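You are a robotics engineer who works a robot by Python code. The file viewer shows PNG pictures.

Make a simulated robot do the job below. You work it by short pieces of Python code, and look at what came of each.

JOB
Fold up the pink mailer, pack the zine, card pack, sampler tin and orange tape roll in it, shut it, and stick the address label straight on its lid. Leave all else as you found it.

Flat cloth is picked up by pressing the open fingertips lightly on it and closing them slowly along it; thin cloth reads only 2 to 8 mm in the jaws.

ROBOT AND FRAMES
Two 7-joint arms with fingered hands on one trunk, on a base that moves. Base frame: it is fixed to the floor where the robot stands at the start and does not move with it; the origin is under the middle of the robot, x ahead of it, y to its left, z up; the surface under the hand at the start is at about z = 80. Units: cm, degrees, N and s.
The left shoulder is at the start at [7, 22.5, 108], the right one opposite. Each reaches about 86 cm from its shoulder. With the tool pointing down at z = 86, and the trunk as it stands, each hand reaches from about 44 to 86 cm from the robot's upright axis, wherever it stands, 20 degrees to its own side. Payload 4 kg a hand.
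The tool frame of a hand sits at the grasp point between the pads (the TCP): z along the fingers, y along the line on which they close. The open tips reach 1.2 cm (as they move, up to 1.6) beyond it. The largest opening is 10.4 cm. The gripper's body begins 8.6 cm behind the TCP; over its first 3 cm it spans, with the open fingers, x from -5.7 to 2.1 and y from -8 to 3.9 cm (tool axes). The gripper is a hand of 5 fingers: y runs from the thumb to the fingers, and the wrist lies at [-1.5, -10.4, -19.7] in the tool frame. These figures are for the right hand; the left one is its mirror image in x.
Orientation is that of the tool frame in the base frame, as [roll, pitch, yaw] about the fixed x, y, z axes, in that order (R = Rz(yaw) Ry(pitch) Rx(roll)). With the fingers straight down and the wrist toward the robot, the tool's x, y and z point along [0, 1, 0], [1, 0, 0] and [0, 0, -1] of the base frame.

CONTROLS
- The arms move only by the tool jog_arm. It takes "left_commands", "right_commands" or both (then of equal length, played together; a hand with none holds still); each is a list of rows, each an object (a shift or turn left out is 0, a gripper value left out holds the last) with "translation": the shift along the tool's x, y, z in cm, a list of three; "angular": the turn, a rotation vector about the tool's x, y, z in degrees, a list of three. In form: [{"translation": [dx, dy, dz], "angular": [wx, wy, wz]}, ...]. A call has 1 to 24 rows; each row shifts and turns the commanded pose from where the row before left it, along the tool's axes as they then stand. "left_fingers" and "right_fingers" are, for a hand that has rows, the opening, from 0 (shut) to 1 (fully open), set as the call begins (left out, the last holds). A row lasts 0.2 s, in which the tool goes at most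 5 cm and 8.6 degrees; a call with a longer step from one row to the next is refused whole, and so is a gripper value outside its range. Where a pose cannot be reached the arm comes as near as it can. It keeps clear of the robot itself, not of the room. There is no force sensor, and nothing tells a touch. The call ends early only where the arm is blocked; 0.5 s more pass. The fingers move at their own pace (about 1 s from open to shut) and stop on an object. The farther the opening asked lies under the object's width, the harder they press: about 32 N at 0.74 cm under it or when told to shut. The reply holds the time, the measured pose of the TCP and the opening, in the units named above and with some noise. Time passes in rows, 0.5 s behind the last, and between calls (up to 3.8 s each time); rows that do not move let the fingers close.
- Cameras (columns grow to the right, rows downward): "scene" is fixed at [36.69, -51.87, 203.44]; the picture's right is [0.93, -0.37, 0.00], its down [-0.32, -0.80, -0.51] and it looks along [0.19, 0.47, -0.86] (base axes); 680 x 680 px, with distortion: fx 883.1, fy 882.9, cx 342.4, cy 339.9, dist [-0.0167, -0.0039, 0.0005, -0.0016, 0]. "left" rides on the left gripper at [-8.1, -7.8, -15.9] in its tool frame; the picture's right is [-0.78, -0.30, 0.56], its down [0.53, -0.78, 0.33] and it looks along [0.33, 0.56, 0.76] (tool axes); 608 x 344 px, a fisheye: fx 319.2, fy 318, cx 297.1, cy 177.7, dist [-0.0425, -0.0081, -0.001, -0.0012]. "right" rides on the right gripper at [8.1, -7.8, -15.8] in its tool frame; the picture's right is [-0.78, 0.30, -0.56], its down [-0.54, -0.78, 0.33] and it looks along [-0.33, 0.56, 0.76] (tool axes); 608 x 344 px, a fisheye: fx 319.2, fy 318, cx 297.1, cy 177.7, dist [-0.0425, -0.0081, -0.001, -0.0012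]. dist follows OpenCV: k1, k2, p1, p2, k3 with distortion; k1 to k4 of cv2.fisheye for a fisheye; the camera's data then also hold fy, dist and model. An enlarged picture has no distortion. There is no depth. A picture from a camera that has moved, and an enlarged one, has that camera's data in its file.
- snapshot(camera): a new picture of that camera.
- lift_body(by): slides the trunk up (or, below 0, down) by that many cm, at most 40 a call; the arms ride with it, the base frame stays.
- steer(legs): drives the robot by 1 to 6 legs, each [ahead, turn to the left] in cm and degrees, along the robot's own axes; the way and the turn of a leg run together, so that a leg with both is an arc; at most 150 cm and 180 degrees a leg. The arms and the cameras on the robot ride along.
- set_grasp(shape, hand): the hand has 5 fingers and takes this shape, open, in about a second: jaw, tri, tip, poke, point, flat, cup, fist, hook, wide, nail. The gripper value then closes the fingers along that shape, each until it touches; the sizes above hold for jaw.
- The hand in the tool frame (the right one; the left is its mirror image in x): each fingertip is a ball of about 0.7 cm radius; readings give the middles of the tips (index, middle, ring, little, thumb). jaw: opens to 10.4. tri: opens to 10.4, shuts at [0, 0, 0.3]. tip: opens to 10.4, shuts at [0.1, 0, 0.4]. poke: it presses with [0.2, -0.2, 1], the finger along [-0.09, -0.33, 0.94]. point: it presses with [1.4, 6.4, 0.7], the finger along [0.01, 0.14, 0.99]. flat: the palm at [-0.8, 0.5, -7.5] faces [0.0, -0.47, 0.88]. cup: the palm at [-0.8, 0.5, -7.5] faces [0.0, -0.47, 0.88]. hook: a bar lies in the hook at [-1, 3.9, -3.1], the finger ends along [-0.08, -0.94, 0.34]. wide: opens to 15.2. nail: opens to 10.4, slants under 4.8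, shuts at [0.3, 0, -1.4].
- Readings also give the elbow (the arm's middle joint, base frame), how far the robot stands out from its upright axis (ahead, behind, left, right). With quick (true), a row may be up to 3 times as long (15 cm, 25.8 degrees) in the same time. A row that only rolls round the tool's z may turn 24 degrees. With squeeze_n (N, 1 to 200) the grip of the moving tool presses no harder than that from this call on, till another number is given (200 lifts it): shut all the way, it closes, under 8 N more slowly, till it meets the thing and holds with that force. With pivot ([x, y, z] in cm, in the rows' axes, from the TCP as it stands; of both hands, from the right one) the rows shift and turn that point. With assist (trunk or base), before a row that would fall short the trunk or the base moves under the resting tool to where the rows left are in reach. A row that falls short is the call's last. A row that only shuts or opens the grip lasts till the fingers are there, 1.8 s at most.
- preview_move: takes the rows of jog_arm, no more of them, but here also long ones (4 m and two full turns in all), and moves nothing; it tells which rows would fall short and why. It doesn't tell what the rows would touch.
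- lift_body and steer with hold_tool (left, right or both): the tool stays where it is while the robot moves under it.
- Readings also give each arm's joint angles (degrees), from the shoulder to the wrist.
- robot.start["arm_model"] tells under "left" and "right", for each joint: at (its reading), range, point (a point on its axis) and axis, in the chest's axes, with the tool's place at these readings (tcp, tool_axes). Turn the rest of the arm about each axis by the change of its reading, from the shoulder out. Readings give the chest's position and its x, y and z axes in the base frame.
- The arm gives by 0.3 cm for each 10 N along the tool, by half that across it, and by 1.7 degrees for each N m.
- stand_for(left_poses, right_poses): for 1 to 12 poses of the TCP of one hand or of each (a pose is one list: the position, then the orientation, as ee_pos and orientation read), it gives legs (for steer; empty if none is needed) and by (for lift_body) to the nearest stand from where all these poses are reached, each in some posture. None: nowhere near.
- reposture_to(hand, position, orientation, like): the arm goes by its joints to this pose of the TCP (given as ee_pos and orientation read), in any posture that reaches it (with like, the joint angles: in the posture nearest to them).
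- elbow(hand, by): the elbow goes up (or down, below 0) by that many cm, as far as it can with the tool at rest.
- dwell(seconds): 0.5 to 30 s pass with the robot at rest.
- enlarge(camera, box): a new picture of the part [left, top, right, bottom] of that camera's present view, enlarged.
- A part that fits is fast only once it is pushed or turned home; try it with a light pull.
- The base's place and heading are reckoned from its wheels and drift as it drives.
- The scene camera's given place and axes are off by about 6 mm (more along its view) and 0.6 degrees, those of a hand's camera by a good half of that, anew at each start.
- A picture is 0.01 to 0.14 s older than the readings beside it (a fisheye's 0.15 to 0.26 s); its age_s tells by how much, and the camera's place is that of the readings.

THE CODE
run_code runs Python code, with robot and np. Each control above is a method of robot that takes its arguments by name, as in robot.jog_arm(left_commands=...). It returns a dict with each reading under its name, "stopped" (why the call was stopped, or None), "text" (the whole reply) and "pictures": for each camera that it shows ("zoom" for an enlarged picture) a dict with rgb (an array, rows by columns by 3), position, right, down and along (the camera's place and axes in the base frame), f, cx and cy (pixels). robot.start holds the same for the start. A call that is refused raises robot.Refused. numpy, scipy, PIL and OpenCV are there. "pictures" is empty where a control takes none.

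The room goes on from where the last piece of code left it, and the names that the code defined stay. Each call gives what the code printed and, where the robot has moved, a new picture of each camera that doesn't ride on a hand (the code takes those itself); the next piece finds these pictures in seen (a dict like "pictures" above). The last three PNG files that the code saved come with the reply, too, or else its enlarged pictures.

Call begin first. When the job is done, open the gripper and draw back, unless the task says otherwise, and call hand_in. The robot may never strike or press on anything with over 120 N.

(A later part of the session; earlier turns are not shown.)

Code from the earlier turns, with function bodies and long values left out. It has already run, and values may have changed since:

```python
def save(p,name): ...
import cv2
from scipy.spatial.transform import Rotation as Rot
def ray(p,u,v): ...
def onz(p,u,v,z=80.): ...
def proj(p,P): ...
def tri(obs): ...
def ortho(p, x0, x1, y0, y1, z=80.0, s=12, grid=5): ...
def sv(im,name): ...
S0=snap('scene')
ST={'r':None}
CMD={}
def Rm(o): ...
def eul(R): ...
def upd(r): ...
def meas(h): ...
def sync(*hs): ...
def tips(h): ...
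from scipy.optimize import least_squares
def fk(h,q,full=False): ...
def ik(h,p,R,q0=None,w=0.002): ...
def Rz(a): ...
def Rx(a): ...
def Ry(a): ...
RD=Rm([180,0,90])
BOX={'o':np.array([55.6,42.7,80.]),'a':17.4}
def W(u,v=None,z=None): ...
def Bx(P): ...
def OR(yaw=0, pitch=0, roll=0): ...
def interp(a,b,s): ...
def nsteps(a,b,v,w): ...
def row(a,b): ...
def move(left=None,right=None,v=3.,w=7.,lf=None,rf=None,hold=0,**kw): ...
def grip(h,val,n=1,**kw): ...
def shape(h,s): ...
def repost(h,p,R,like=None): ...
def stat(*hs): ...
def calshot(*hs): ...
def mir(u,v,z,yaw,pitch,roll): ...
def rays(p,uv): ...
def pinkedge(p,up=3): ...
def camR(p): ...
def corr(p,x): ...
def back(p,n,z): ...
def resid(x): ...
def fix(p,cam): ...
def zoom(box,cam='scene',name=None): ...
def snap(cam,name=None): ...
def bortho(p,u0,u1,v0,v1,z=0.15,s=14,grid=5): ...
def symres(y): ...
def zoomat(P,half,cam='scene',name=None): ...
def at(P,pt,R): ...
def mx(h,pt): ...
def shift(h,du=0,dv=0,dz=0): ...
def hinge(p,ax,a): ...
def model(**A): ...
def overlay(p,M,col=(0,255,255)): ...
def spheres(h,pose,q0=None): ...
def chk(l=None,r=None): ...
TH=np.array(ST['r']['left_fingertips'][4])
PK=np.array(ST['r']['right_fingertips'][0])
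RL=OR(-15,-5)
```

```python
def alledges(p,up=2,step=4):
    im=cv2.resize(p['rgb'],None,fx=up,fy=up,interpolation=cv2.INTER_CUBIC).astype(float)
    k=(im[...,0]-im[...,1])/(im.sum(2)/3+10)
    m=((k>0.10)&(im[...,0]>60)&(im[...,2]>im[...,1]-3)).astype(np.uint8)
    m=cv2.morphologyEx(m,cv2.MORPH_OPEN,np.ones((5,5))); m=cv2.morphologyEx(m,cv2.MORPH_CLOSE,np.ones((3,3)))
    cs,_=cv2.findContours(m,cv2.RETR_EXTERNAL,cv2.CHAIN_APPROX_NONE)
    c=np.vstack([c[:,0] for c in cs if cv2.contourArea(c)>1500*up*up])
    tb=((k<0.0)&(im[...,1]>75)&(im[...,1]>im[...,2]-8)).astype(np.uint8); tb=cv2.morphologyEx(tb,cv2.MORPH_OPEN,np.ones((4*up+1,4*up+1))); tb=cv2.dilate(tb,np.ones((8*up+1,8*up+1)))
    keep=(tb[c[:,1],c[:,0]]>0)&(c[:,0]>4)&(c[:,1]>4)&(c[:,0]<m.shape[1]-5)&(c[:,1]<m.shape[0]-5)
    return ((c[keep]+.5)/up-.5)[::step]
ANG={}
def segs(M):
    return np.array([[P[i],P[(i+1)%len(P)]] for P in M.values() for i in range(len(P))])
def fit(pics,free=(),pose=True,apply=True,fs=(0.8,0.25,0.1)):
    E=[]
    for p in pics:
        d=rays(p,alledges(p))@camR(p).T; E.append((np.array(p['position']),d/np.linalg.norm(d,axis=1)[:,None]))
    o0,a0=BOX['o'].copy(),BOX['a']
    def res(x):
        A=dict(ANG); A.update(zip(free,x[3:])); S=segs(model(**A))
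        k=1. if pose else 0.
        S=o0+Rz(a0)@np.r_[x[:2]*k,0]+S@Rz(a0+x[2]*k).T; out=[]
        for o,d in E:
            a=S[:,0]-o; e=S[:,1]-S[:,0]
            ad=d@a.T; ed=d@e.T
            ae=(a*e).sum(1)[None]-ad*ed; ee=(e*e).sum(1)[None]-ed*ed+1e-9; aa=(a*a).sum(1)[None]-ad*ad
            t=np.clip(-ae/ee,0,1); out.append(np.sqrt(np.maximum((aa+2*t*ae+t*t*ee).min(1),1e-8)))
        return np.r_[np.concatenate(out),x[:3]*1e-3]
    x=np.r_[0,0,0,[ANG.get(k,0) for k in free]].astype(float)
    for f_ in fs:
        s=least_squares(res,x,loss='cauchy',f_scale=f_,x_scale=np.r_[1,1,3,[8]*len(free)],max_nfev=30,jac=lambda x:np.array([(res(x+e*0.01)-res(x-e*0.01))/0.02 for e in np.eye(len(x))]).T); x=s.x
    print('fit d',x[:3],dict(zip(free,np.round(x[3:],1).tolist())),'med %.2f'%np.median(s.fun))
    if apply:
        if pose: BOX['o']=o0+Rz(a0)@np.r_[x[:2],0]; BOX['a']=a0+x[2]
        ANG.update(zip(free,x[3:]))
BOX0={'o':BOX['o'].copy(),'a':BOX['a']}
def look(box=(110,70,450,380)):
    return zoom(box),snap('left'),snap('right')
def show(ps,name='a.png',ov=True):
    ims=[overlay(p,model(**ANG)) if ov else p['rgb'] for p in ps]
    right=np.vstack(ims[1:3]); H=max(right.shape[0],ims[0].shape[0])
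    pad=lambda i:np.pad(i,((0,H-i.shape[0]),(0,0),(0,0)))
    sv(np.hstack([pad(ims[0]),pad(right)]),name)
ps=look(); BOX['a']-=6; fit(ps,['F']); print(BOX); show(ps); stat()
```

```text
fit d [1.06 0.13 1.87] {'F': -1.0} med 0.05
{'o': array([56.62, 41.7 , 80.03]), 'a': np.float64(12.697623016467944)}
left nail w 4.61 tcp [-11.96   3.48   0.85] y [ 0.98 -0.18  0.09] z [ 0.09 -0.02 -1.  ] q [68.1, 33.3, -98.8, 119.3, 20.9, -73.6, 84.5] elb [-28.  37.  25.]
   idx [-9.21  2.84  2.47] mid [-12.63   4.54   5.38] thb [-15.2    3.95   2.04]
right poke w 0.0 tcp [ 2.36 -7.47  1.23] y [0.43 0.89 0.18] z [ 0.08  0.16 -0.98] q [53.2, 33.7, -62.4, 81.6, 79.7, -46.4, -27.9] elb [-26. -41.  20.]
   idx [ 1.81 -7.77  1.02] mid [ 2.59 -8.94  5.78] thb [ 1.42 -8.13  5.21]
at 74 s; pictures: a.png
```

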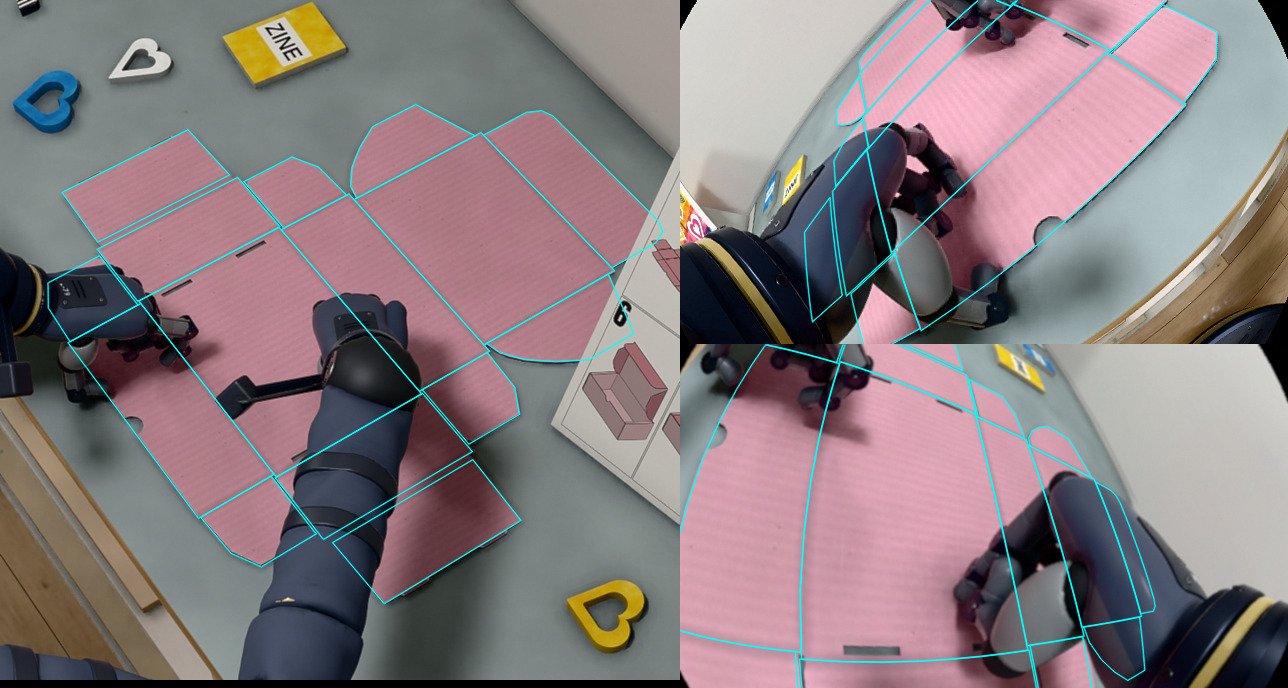

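```python
move(left=at((-8,4,11),TH,OR(0,0,0)),hold=2)
t=tips('left')
p=zoomat(t[4],22,'right','a.png'); print(Bx(p['position']),Bx(t[4]),p['f'])
p=zoomat(t[0],22,'right','b.png')
```

```text
[ -9.31 -12.97  15.59] [-8.04  3.85 11.03] 2268.1
at 76 s; pictures: scene, a.png, b.png
```

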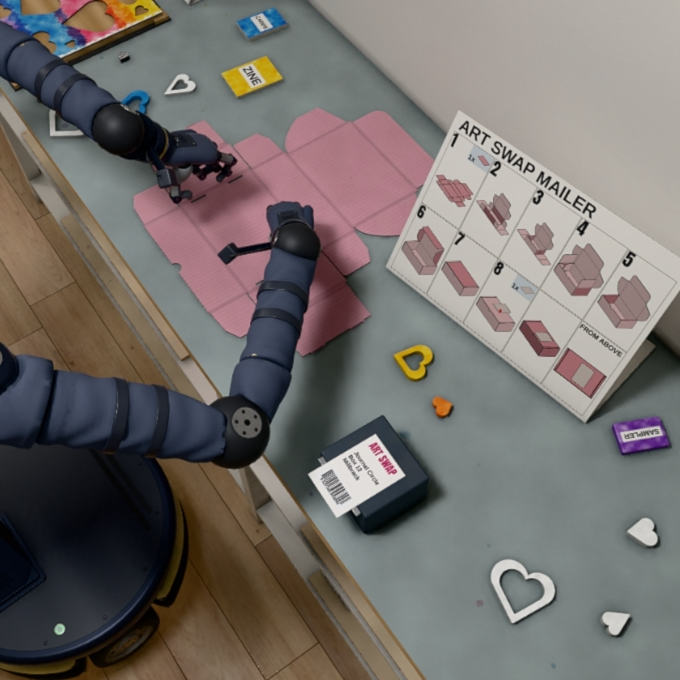

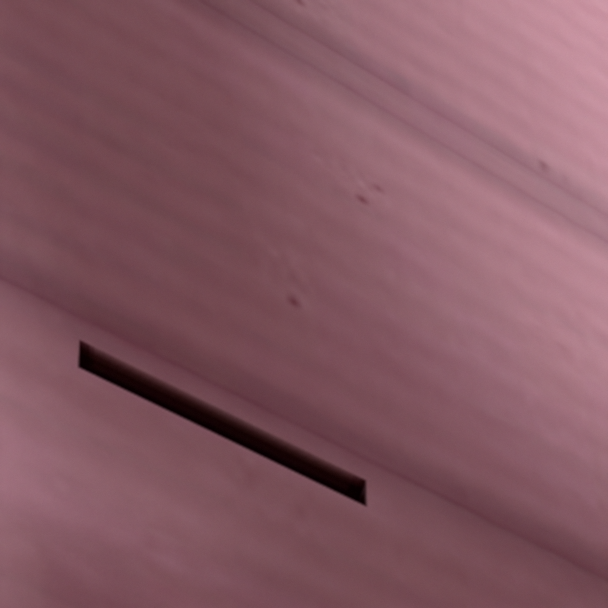

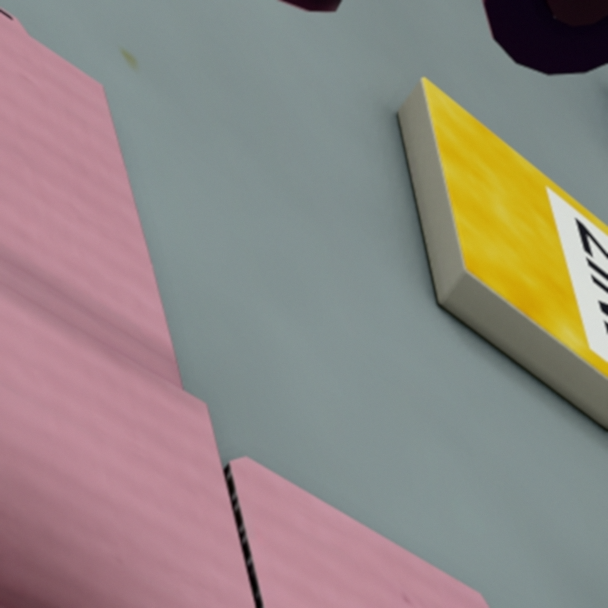

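```python
Rv=OR(0,0,-35)
chk(at((-6,3,3.5),TH,Rv))
move(left=at((-6,3,3.5),TH,Rv),hold=2)
t=tips('left'); pr=snap('right'); print(proj(pr,t[[0,4]]))
p=zoomat(t[4],24,'right','a.png'); print(Bx(p['position']),Bx(t[4]),p['f'],proj(p,t[4]), meas('left')[1].T@(t[4]-p['position']))
p=zoomat(t[0],24,'right','b.png')
```

```text
gap 11.0 (5, 5) | L [ 60  39 -83 100  39 -38  84] 0.0 low 5.5 | R [ 53  33 -63  81  80 -46 -28] 0.0 low 5.2
[[263.74  80.44]
 [182.73  49.08]]
[ -9.37 -13.12  15.5 ] [-5.9   2.92  3.64] 2268.1 [[329.3 325.1]] [19.94  3.41  0.61]
at 78 s; pictures: scene, a.png, b.png
```

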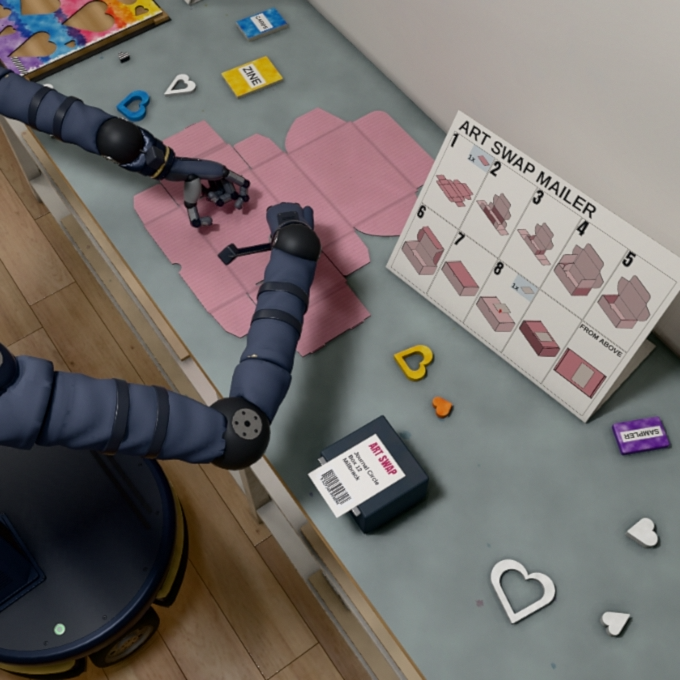

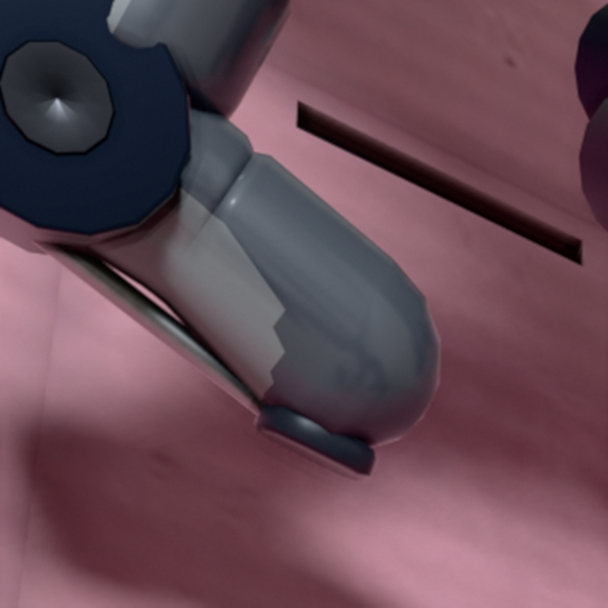

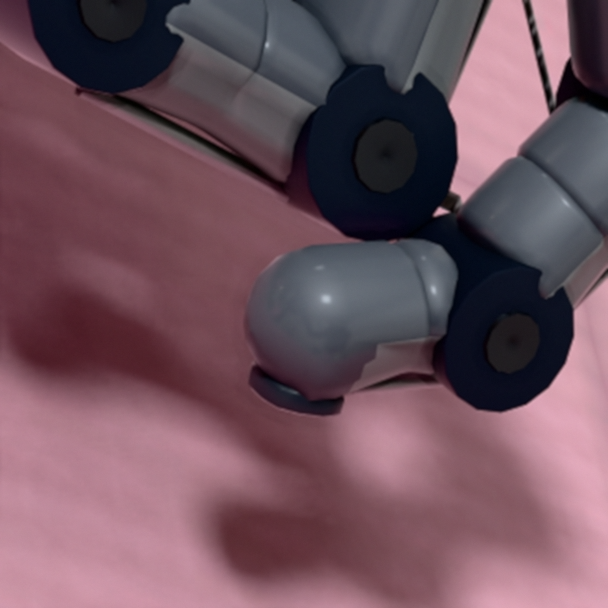

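```python
RL=OR(-5,-5)
move(left=at((-16.8,7,6),TH,RL),right=shift('right',dz=5))
shape('right','jaw'); print(ST['r']['right_fingertips'])
Rr=OR(80,0)
h=at((3.5,-4.5,0.95),(0,0,0.25),Rr)
chk(at((-16,7,0.8),TH,RL),h);chk(at((-8,7,6.5),TH,RL),h);chk(at((-4,7,5),TH,RL),h)
move(right=at((3.5,-4.5,4),(0,0,0.25),Rr))
move(right=at((3.5,-4.5,1.5),(0,0,0.25),Rr),hold=1)
move(right=at((3.5,-4.5,0.5),(0,0,0.25),Rr),v=0.4,hold=1); stat('right'); print(Bx(tips('right')))
```

```text
[[0.61, 5.41, 0.48], [-1.07, 5.24, 0.38], [-2.67, 4.96, 0.16], [-4.39, 4.73, -1.4], [0.06, -5.63, 0.31]]
gap 14.2 (5, 5) | L [ 63  38 -96 121  17 -76  86] 0.0 low 4.3 | R [ 62  21 -65  64  86 -62 -46] 0.0 low 6.2
gap 8.7 (7, 7) | L [ 72  35 -90 111  31 -72  76] 0.0 low 10.0 | R [ 62  21 -65  64  86 -62 -46] 0.0 low 6.2
gap 6.2 (7, 7) | L [ 71  32 -90 101  32 -66  72] 0.0 low 8.5 | R [ 62  21 -65  64  86 -62 -46] 0.0 low 6.2
right off by [-0.06  0.03  0.55] 1.2
right jaw w 9.61 tcp [ 3.44 -4.47  1.3 ] y [0.17 0.98 0.02] z [ 0.01  0.02 -1.  ] q [61.3, 21.8, -64.9, 64.5, 86.8, -61.2, -46.3] elb [-21. -34.  22.]
   idx [3.82 1.14 1.03] mid [5.55 1.12 1.06] thb [  2.43 -10.31   1.07]
[[  3.82   1.14   1.03]
 [  5.55   1.12   1.06]
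 [  7.13   0.98   1.44]
 [  8.66   0.43   3.29]
 [  2.43 -10.31   1.07]]
at 84 s; pictures: scene
```

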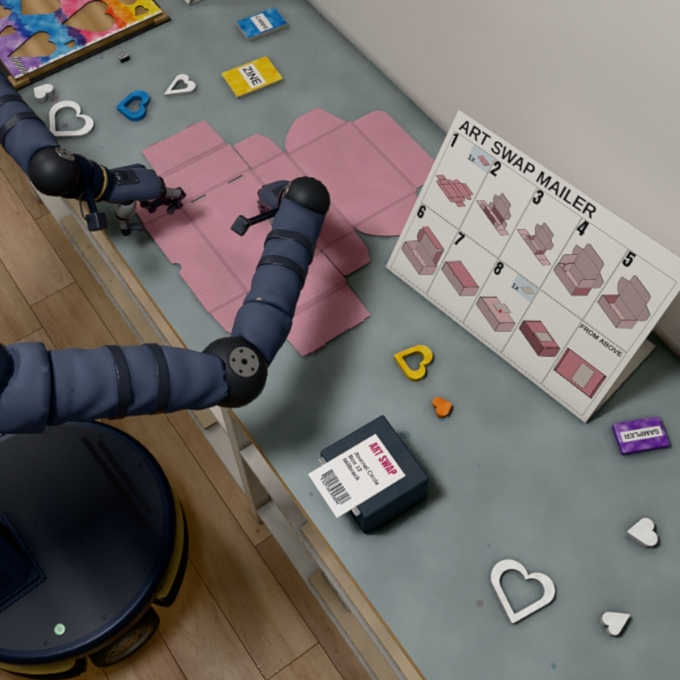

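```python
move(left=[at((-16.6,7,1.5),TH,RL)],hold=1)
move(left=[at((-16.6,7,0.68),TH,RL),at((-15.0,7,0.68),TH,RL)],v=0.3,hold=1); stat('left')
p=zoom([260,240,360,340],'left','b.png')
def arc(a,r=7.0,back=0.5,up=0.8):
    a=np.radians(a); return (-7.45-r*np.cos(a)-back,7,0.1+r*np.sin(a)+up-0.1)
move(left=[at(arc(a),TH,RL) for a in (2,5,10,15,20)],v=0.25); stat('left')
p=zoom([260,240,360,340],'left','c.png')
ps=look(); fit(ps,['F']); show(ps)
```

```text
left nail w 4.75 tcp [-11.86   6.81  -0.37] y [ 0.99 -0.09  0.09] z [ 0.09 -0.01 -1.  ] q [62.5, 37.5, -94.7, 119.4, 18.2, -75.1, 84.2] elb [-30.  39.  23.]
   idx [-9.05  6.43  1.23] mid [-12.6    7.78   4.17] thb [-15.16   7.06   0.78]
left nail w 4.61 tcp [-11.39   6.74   2.04] y [ 0.99 -0.09  0.09] z [ 0.09 -0.01 -1.  ] q [65.6, 37.8, -93.6, 121.1, 21.8, -76.7, 83.3] elb [-30.  40.  25.]
   idx [-8.59  6.37  3.65] mid [-12.14   7.72   6.58] thb [-14.57   6.94   3.24]
fit d [ 0.33  0.28 -1.2 ] {'F': 18.4} med 0.08
at 94 s; pictures: scene, b.png, c.png, a.png
```

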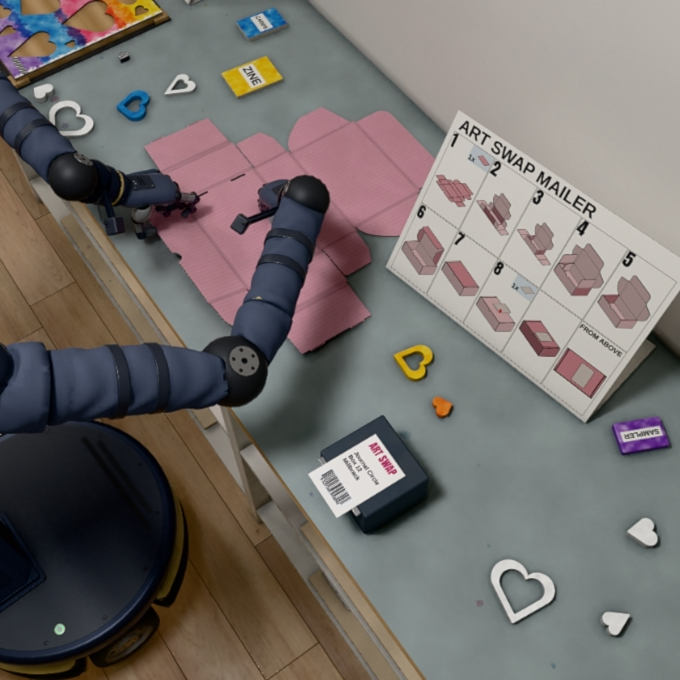

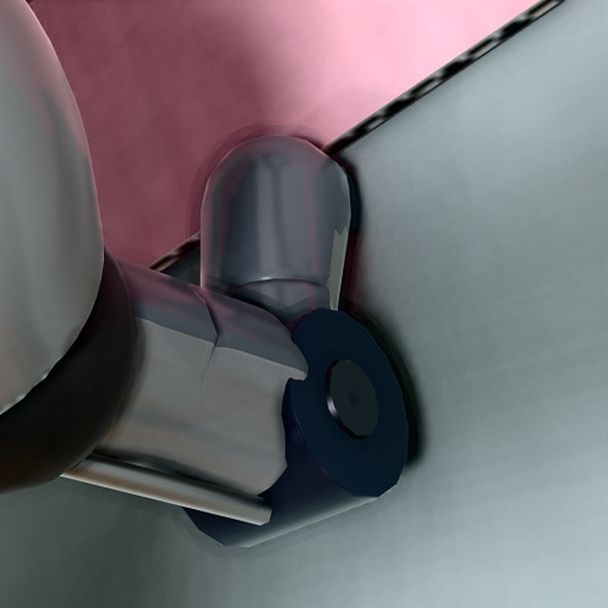

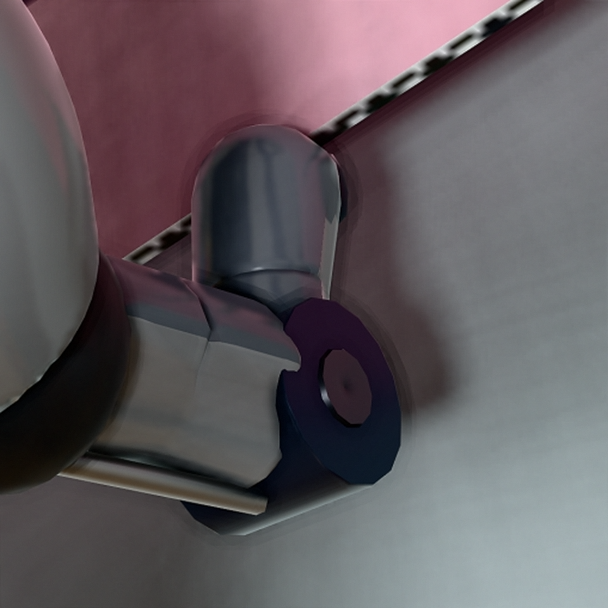

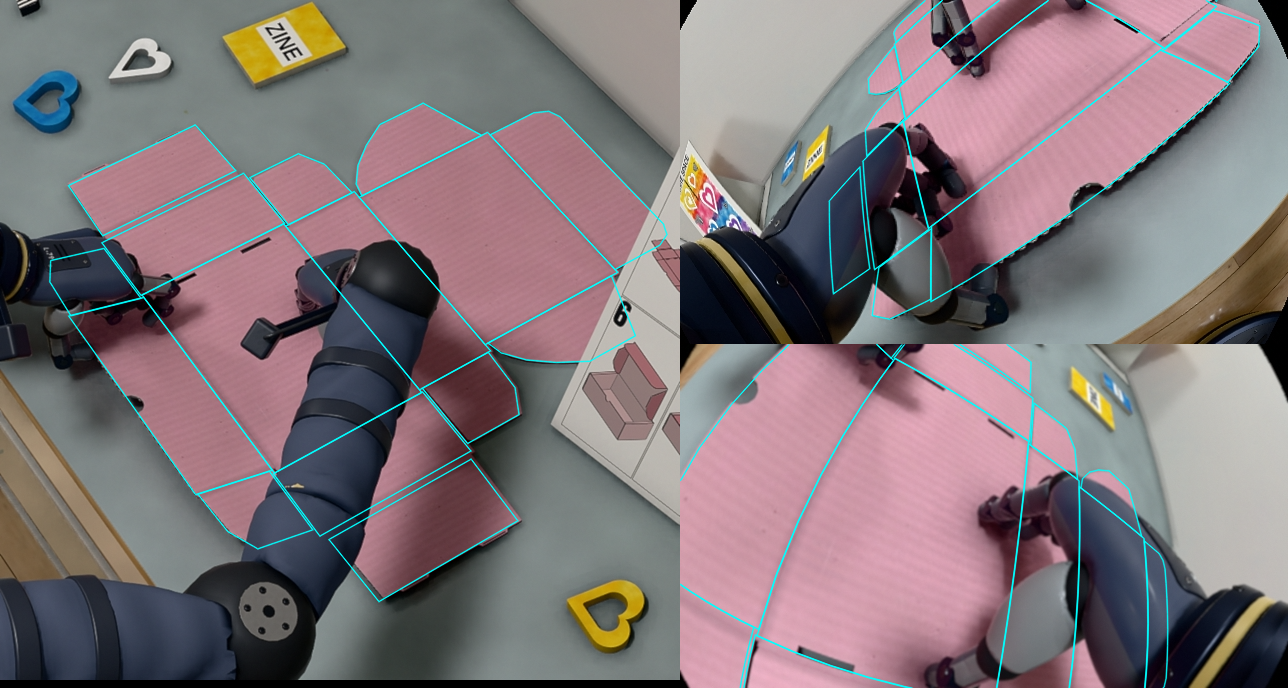

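```python
def arc2(a,pitch,r=7.1,v=6.8):
    R=OR(-3,pitch); a=np.radians(a)
    notch=TH+np.array([0,0.45,0.72])
    return at((-7.45-r*np.cos(a),v,0.1+r*np.sin(a)),notch,R)
print(Bx(arc2(19,-5)[0]),Bx(CMD['left'][0]))
chk(arc2(55,15))
move(left=[arc2(a,-5+(a-20)*20/35) for a in (25,30,35,40,45,50,55)],v=0.5); stat('left')
ANG['F']=50; ps=look(); fit(ps,['F']); show(ps)
```

```text
[-11.43   6.68   1.93] [-11.76   6.22   2.03]
gap 8.1 (7, 7) | L [ 72  32 -85 105  54 -80  66] 0.0 low 10.2 | R [ 62  21 -65  63  86 -62 -46] 0.0 low 5.8
left nail w 4.58 tcp [-9.16  6.94  4.37] y [ 0.97 -0.06 -0.26] z [-0.25  0.02 -0.97] q [74.0, 32.8, -87.8, 105.5, 54.8, -78.4, 66.8] elb [-28.  36.  28.]
   idx [-5.97  6.63  4.92] mid [-8.35  7.79  8.92] thb [-11.74   7.     6.58]
fit d [ 0.62 -0.01 -1.65] {'F': 47.8} med 0.06
at 98 s; pictures: scene, a.png
```

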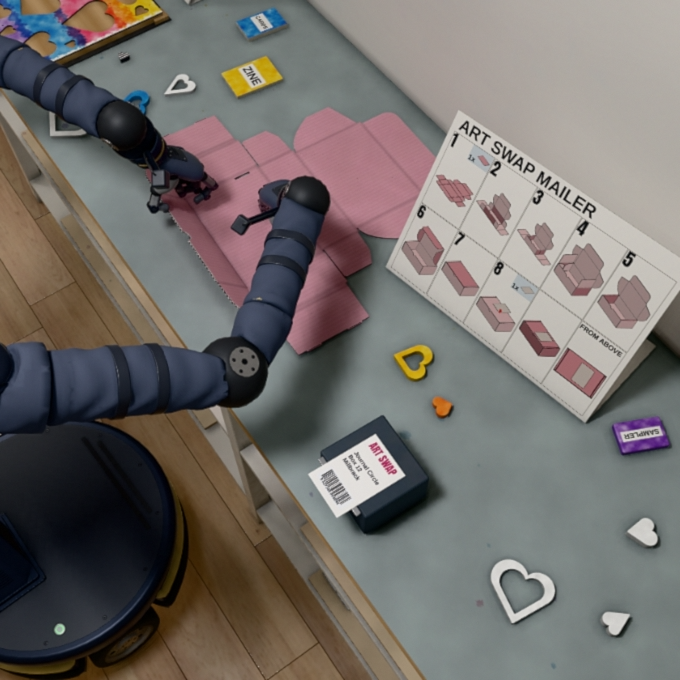

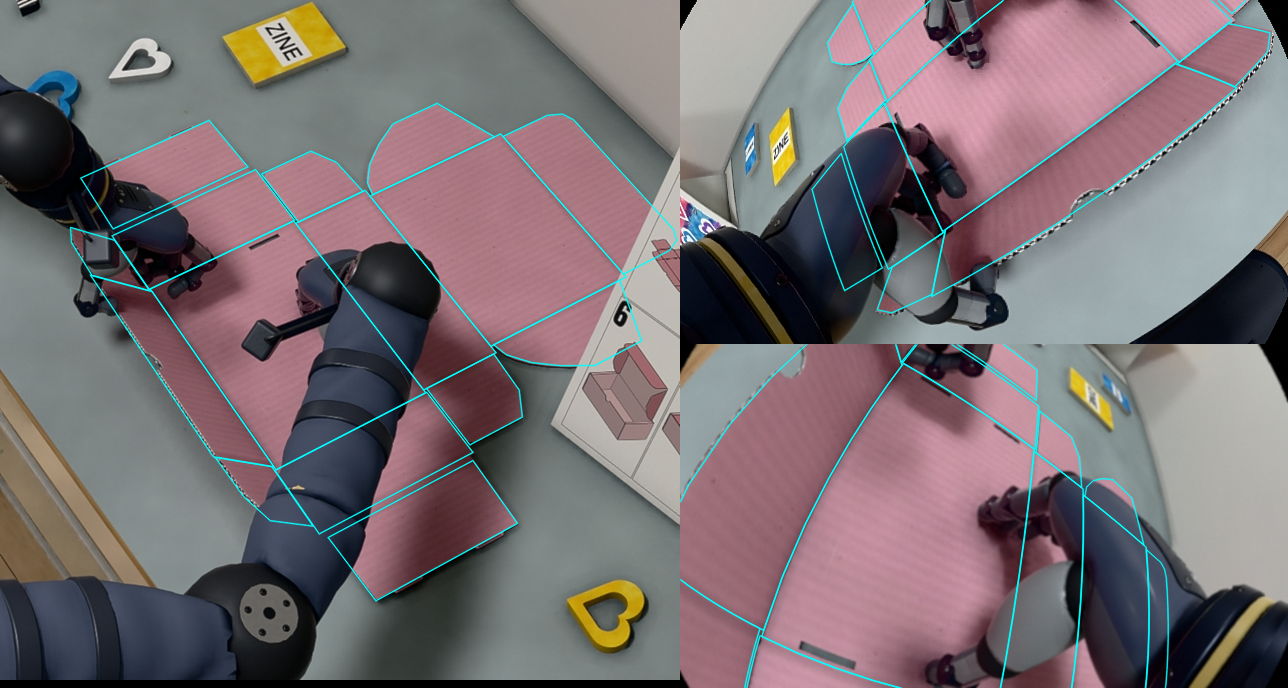

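```python
move(left=[shift('left',du=-1.5,dz=0.8),shift('left',du=-3,dz=3)],v=0.6,hold=3); stat()
ANG['F']=30; ps=look(); fit(ps,['F']); show(ps)
```

```text
left nail w 4.66 tcp [-12.68   6.36   7.52] y [ 0.97 -0.03 -0.25] z [-0.25  0.01 -0.97] q [75.8, 34.9, -85.8, 113.0, 56.8, -83.3, 70.2] elb [-29.  37.  29.]
   idx [-9.48  6.15  8.09] mid [-11.92   7.23  12.08] thb [-15.36   6.3    9.7 ]
right jaw w 9.28 tcp [ 2.76 -4.72  1.22] y [0.12 0.99 0.02] z [ 0.01  0.02 -1.  ] q [61.3, 21.9, -64.8, 64.8, 86.7, -61.1, -46.0] elb [-21. -36.  22.]
   idx [2.79 0.99 0.98] mid [4.61 0.96 0.92] thb [  2.08 -10.32   1.  ]
fit d [-0.03  0.02 -0.04] {'F': 25.6} med 0.06
at 102 s; pictures: scene, a.png
```

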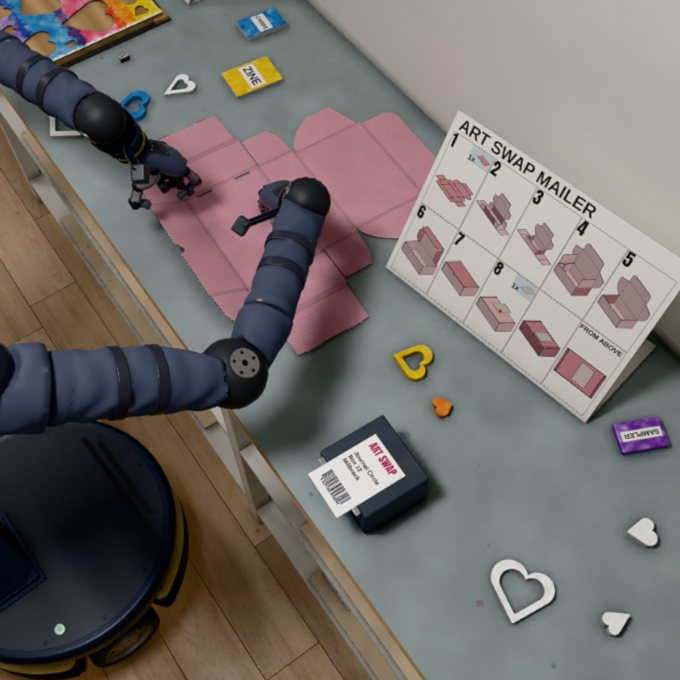

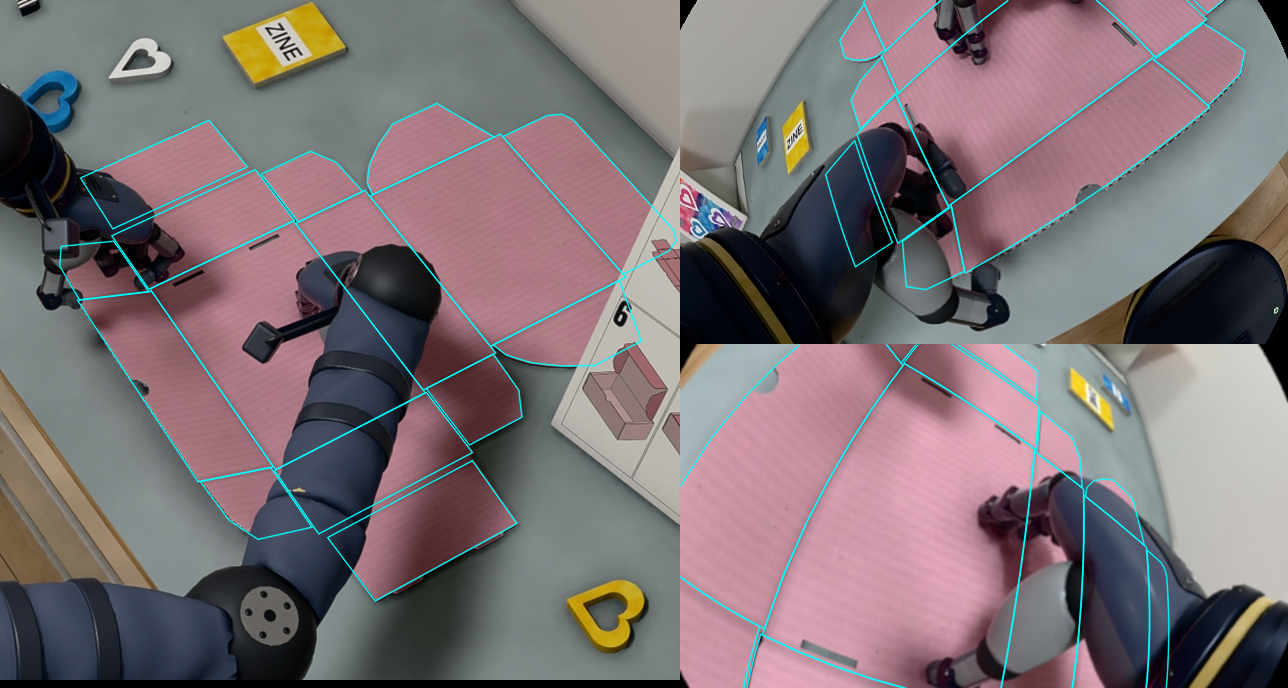

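```python
move(left=at((-16,22,18),TH,OR(-20,-5)))
def dragto(h,o,a,**kw):
    D=Rz(a-BOX['a']); p,R=CMD[h]; o=np.array([o[0],o[1],BOX['o'][2]])
    ok=move(**{h:(o+D@(p-BOX['o']),D@R)},**kw); BOX['o']=o; BOX['a']=a; return ok
tgt=BOX0['o']+Rz(BOX0['a'])@np.array([-3,0,0])
dragto('right',tgt,16.,v=0.5,w=0.7,hold=1); stat('right')
ps=look(); fit(ps,['F']); show(ps); print(BOX)
sv(bortho(fix(S0,'scene'),-25,50,-75,65,s=8,grid=10),'b.png')
```

```text
right off by [0.13 0.27 0.61] 1.5
right jaw w 9.66 tcp [ 2.97 -4.38  1.36] y [0.13 0.99 0.02] z [ 0.01  0.02 -1.  ] q [59.5, 26.5, -66.4, 75.2, 87.9, -61.9, -45.6] elb [-21. -36.  21.]
   idx [3.03 1.33 1.14] mid [4.87 1.24 1.08] thb [  2.23 -10.28   1.09]
fit d [ 5.05  0.22 -5.99] {'F': 25.7} med 0.04
{'o': array([57.52, 42.1 , 80.03]), 'a': np.float64(10.01147003525877)}
at 108 s; pictures: scene, a.png, b.png
```

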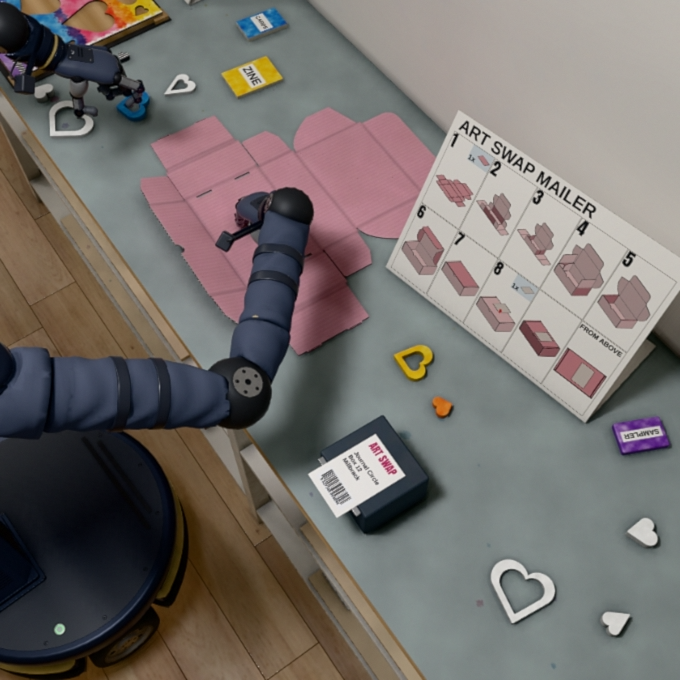

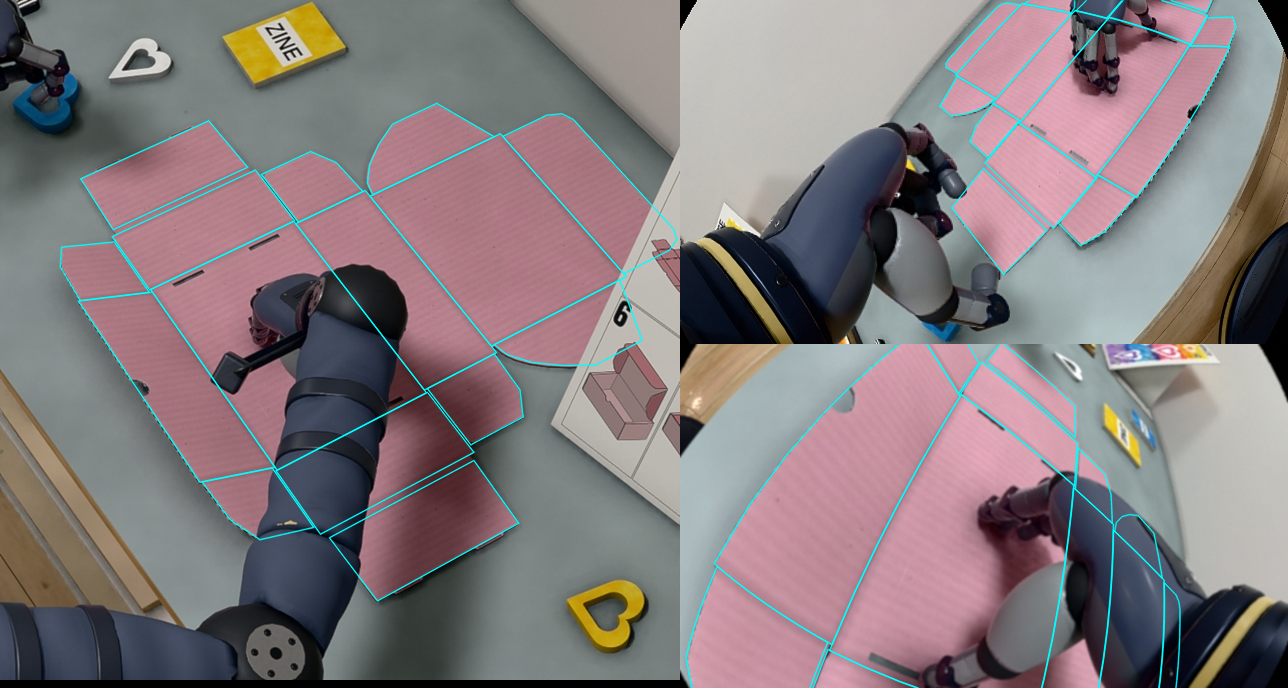

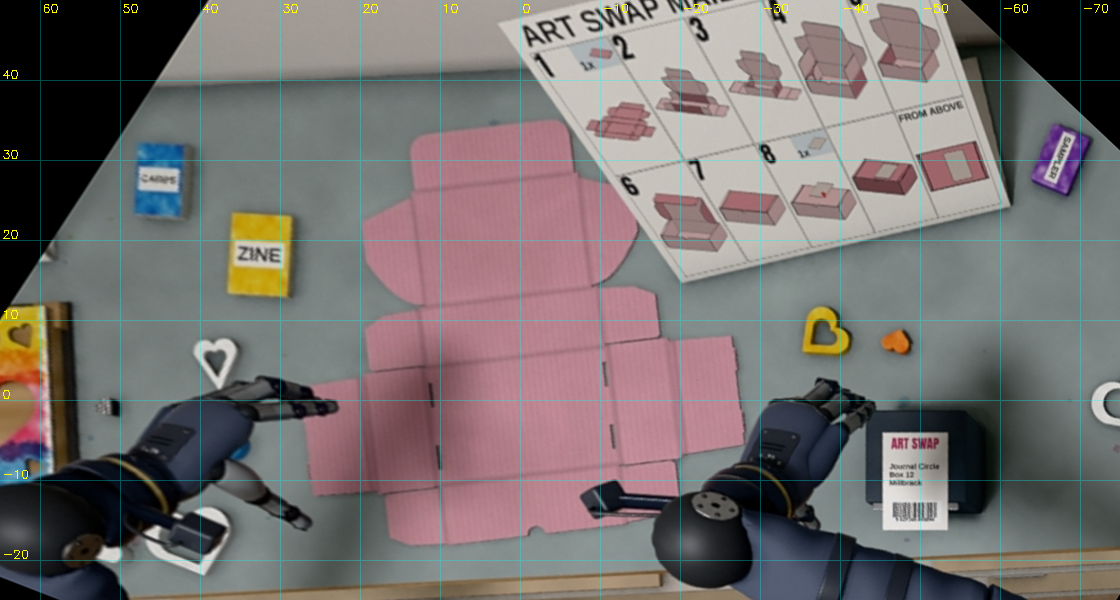

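```python
move(right=shift('right',dz=8))
shape('right','flat'); FT=np.array(ST['r']['right_fingertips']); print(FT)
# tilt so that index, middle, ring lie level
n=np.cross(FT[1]-FT[0],FT[2]-FT[0]); n/=np.linalg.norm(n); print(n)
for pit in (0,10,20):
  for ro in (-8,0,8):
    R=Rz(BOX['a']+60)@Ry(pit)@Rx(ro)@RD; print(pit,ro,((FT-FT[1])@R.T)[:,2])
```

```text
[[ 1.24  9.46 -2.06]
 [-1.1  10.18 -1.4 ]
 [-3.22  9.31 -1.89]
 [-5.3   7.37 -3.27]
 [ 4.69  5.26 -4.51]]
[ 0.05 -0.58  0.81]
0 -8 [0.33 0.   0.78 2.44 2.27]
0 0 [0.66 0.   0.49 1.87 3.11]
0 8 [0.98 0.   0.19 1.27 3.89]
10 -8 [0.45 0.   0.92 2.89 3.09]
10 0 [0.77 0.   0.63 2.33 3.92]
10 8 [1.09 0.   0.34 1.74 4.68]
20 -8 [0.55 0.   1.03 3.25 3.82]
20 0 [0.87 0.   0.76 2.72 4.61]
20 8 [1.17 0.   0.48 2.15 5.33]
at 112 s; pictures: scene
```

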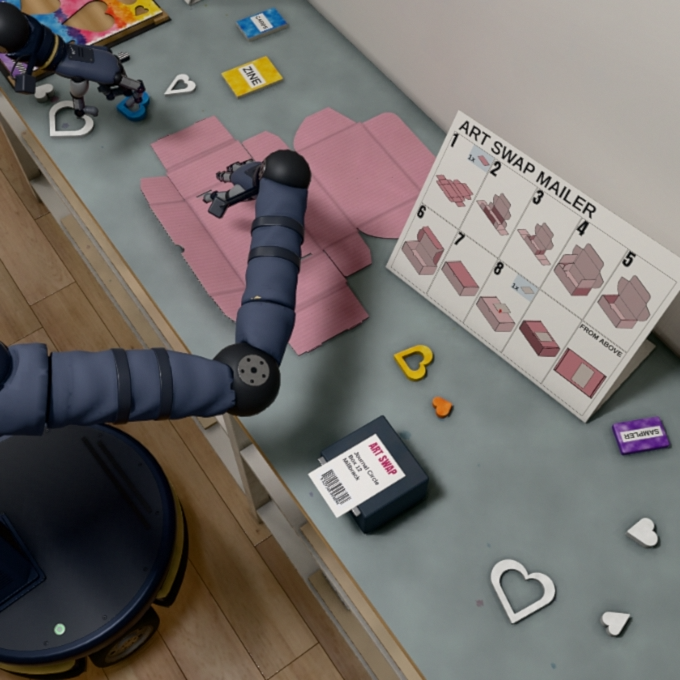

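```python
FM=np.array([-1.1,10.25,-1.5])
Rr=OR(55,-8)
move(right=[at((4,3,6),FM,Rr),at((4,3,1.6),FM,Rr)],hold=1)
move(right=at((4,3,-0.1),FM,Rr),v=0.4,hold=1); print(Bx(tips('right')))
dragto('right',tgt,17.,v=0.5,w=0.7,hold=1); stat('right')
BOX['a']-=2; ps=look(); fit(ps,['F'],fs=(2,0.8,0.25,0.1)); show(ps); print(BOX)
```

```text
[[ 1.56  3.58  0.85]
 [ 4.08  3.26  0.81]
 [ 5.32  1.36  1.02]
 [ 5.73 -2.09  1.66]
 [-3.25  1.74  2.66]]
right flat w 0.0 tcp [-2.54 -4.54 -2.85] y [0.57 0.8  0.15] z [ 0.09  0.12 -0.99] q [46.9, 38.3, -70.0, 99.6, 54.9, -41.0, 2.1] elb [-28. -41.  18.]
   idx [1.77 3.62 1.08] mid [4.24 3.09 0.62] thb [-3.07  1.72  2.69]
fit d [-1.26  0.61 -3.59] {'F': 69.0} med 0.83
{'o': array([51.35, 40.77, 80.03]), 'a': np.float64(11.411830185092187)}
at 118 s; pictures: scene, a.png
```

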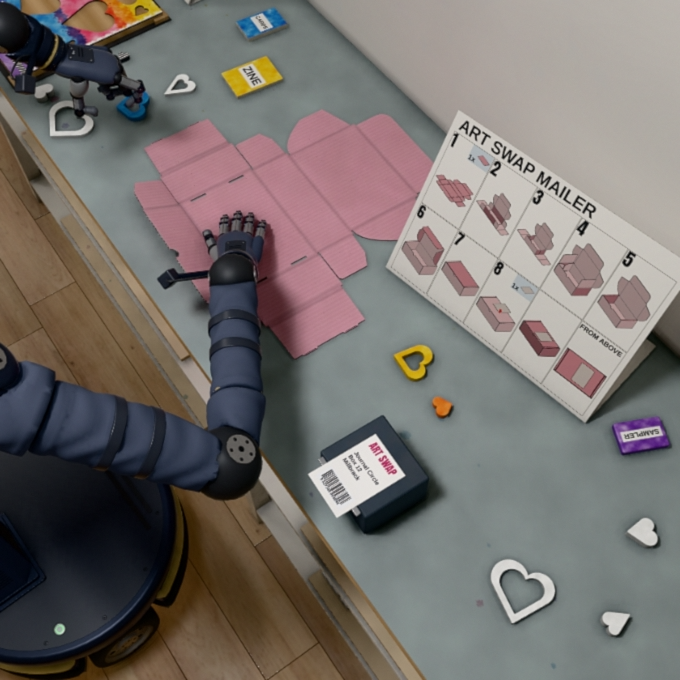

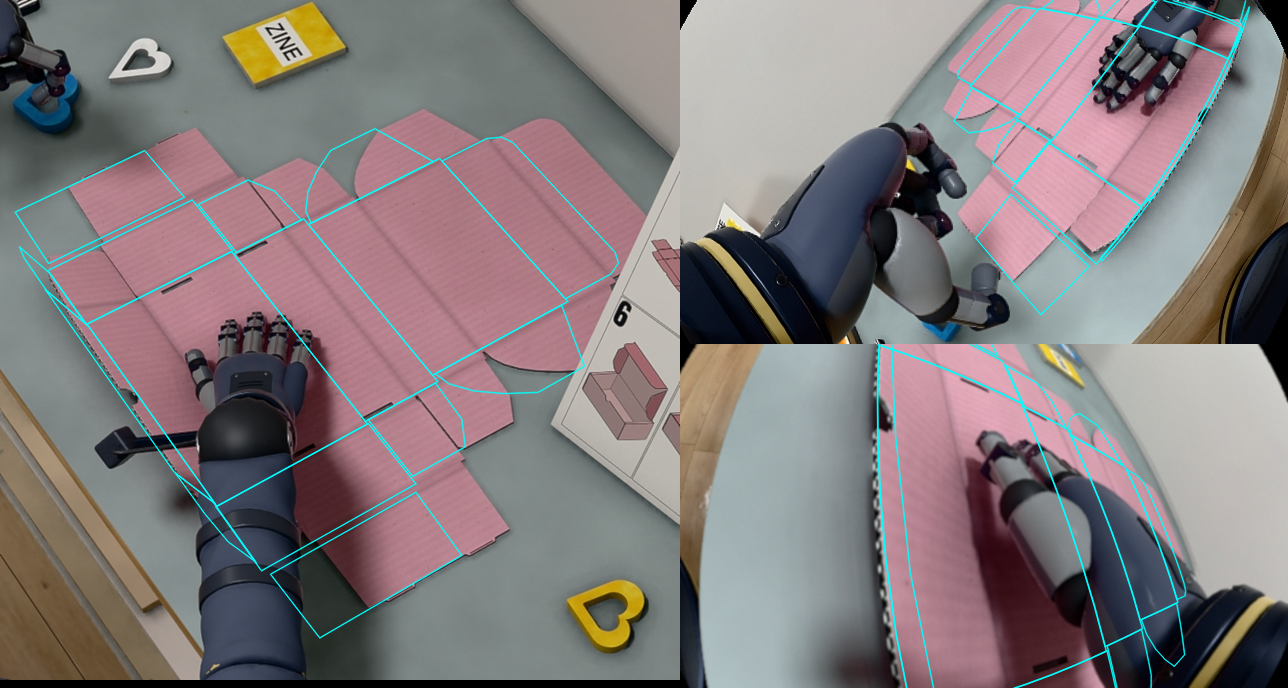

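```python
BOX['o']=np.array([56.3,42.,80.03]);BOX['a']=10.;ANG['F']=25.7
fit(ps,['F']); print(BOX)
def turn(h,P,Rb):
    # rotate the commanded pose about the box-frame point P by the world rotation Rb
    p,R=CMD[h]; c=W(*P); return (c+Rb@(p-c),Rb@R)
tp=Bx(tips('right')[1]); CM=CMD['right']
n=(CM[0],CM[1]@Rot.from_rotvec(np.radians([0,0,0])).as_matrix())
move(right=shift('right',dz=-1.8),v=0.4,hold=1); print(Bx(tips('right')))
dragto('right',tgt,17.,v=0.5,w=0.7,hold=1); stat('right')
def refit(free=(),cands=((0,0,0),),ps=None):
    ps=ps or look(); fit(ps,free); show(ps); print(BOX); return ps
BOX['a']-=3; BOX['o']=BOX['o']+[1,0.3,0]; ps=look(); fit(ps,[],fs=(2,0.8,0.25,0.1)); show(ps); print(BOX)
```

```text
fit d [ 0.02 -0.29  0.68] {'F': 26.1} med 0.05
{'o': array([56.37, 41.72, 80.03]), 'a': np.float64(10.68096873867978)}
right off by [ 0.22 -0.03  1.06] 3.4
[[-2.39  3.14  0.75]
 [ 0.18  2.92  0.66]
 [ 1.64  1.2   0.77]
 [ 2.33 -2.12  1.27]
 [-7.03  0.63  1.99]]
right off by [0.41 0.45 1.28] 3.9
right flat w 9.59 tcp [-5.44 -4.89 -3.53] y [0.48 0.85 0.2 ] z [ 0.11  0.18 -0.98] q [44.7, 42.3, -71.5, 102.7, 60.3, -35.1, -6.7] elb [-29. -43.  18.]
   idx [-2.15  3.48  0.79] mid [0.41 3.31 0.71] thb [-6.76  1.04  2.24]
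fit d [ 0.89  0.13 -2.6 ] {} med 0.06
{'o': array([54.56, 41.14, 80.03]), 'a': np.float64(11.396542401265828)}
at 123 s; pictures: scene, a.png
```

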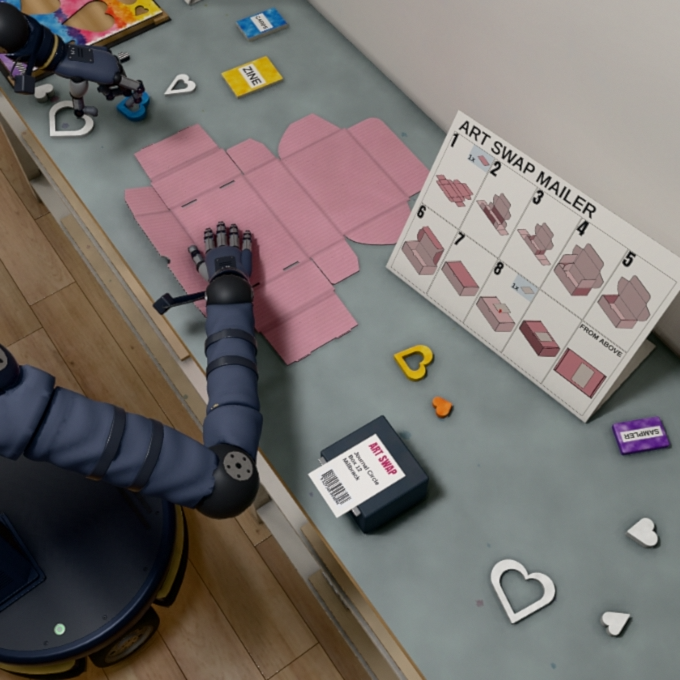

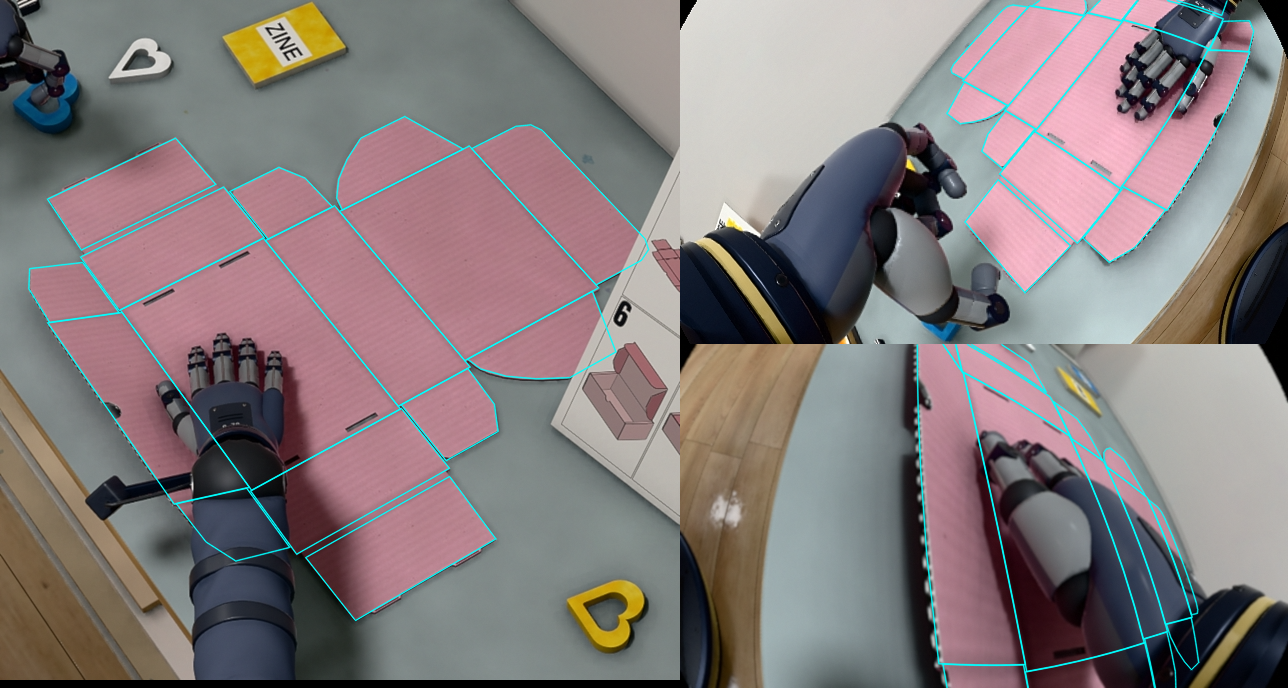

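```python
move(right=shift('right',dz=12))
move(right=(W(-10,-30,18),OR(30,-5)))
shape('right','jaw')
IX=np.array([-0.1,2.97,-1.4]); print(ST['r']['left_fingertips'][0])
Rl=OR(-10,8)
move(left=[at((8.8,23.5,6),IX,Rl),at((8.8,23.5,1.5),IX,Rl)],hold=1)
move(left=[at((8.8,23.5,0.72),IX,Rl),at((5.2,23.5,0.72),IX,Rl)],v=0.4,hold=1); stat('left')
move(left=[shift('left',du=0.5,dz=2),shift('left',du=-3,dz=14)],hold=1)
BOX['a']+=3; ps=look(); fit(ps,[],fs=(2,0.8,0.25,0.1)); show(ps); print(BOX)
```

```text
[-0.12, 2.96, -1.35]
left nail w 4.67 tcp [ 2.18 24.14 -0.17] y [ 0.98 -0.17 -0.14] z [-0.13  0.03 -0.99] q [69.6, 46.6, -86.3, 86.1, 61.2, -52.2, 31.7] elb [-31.  43.  28.]
   idx [ 5.22 23.47  0.77] mid [ 2.53 24.99  4.44] thb [-0.72 24.52  1.68]
fit d [-1.38 -0.72 -0.79] {} med 0.05
{'o': array([53.4 , 40.11, 80.03]), 'a': np.float64(13.609297583196643)}
at 134 s; pictures: scene, a.png
```

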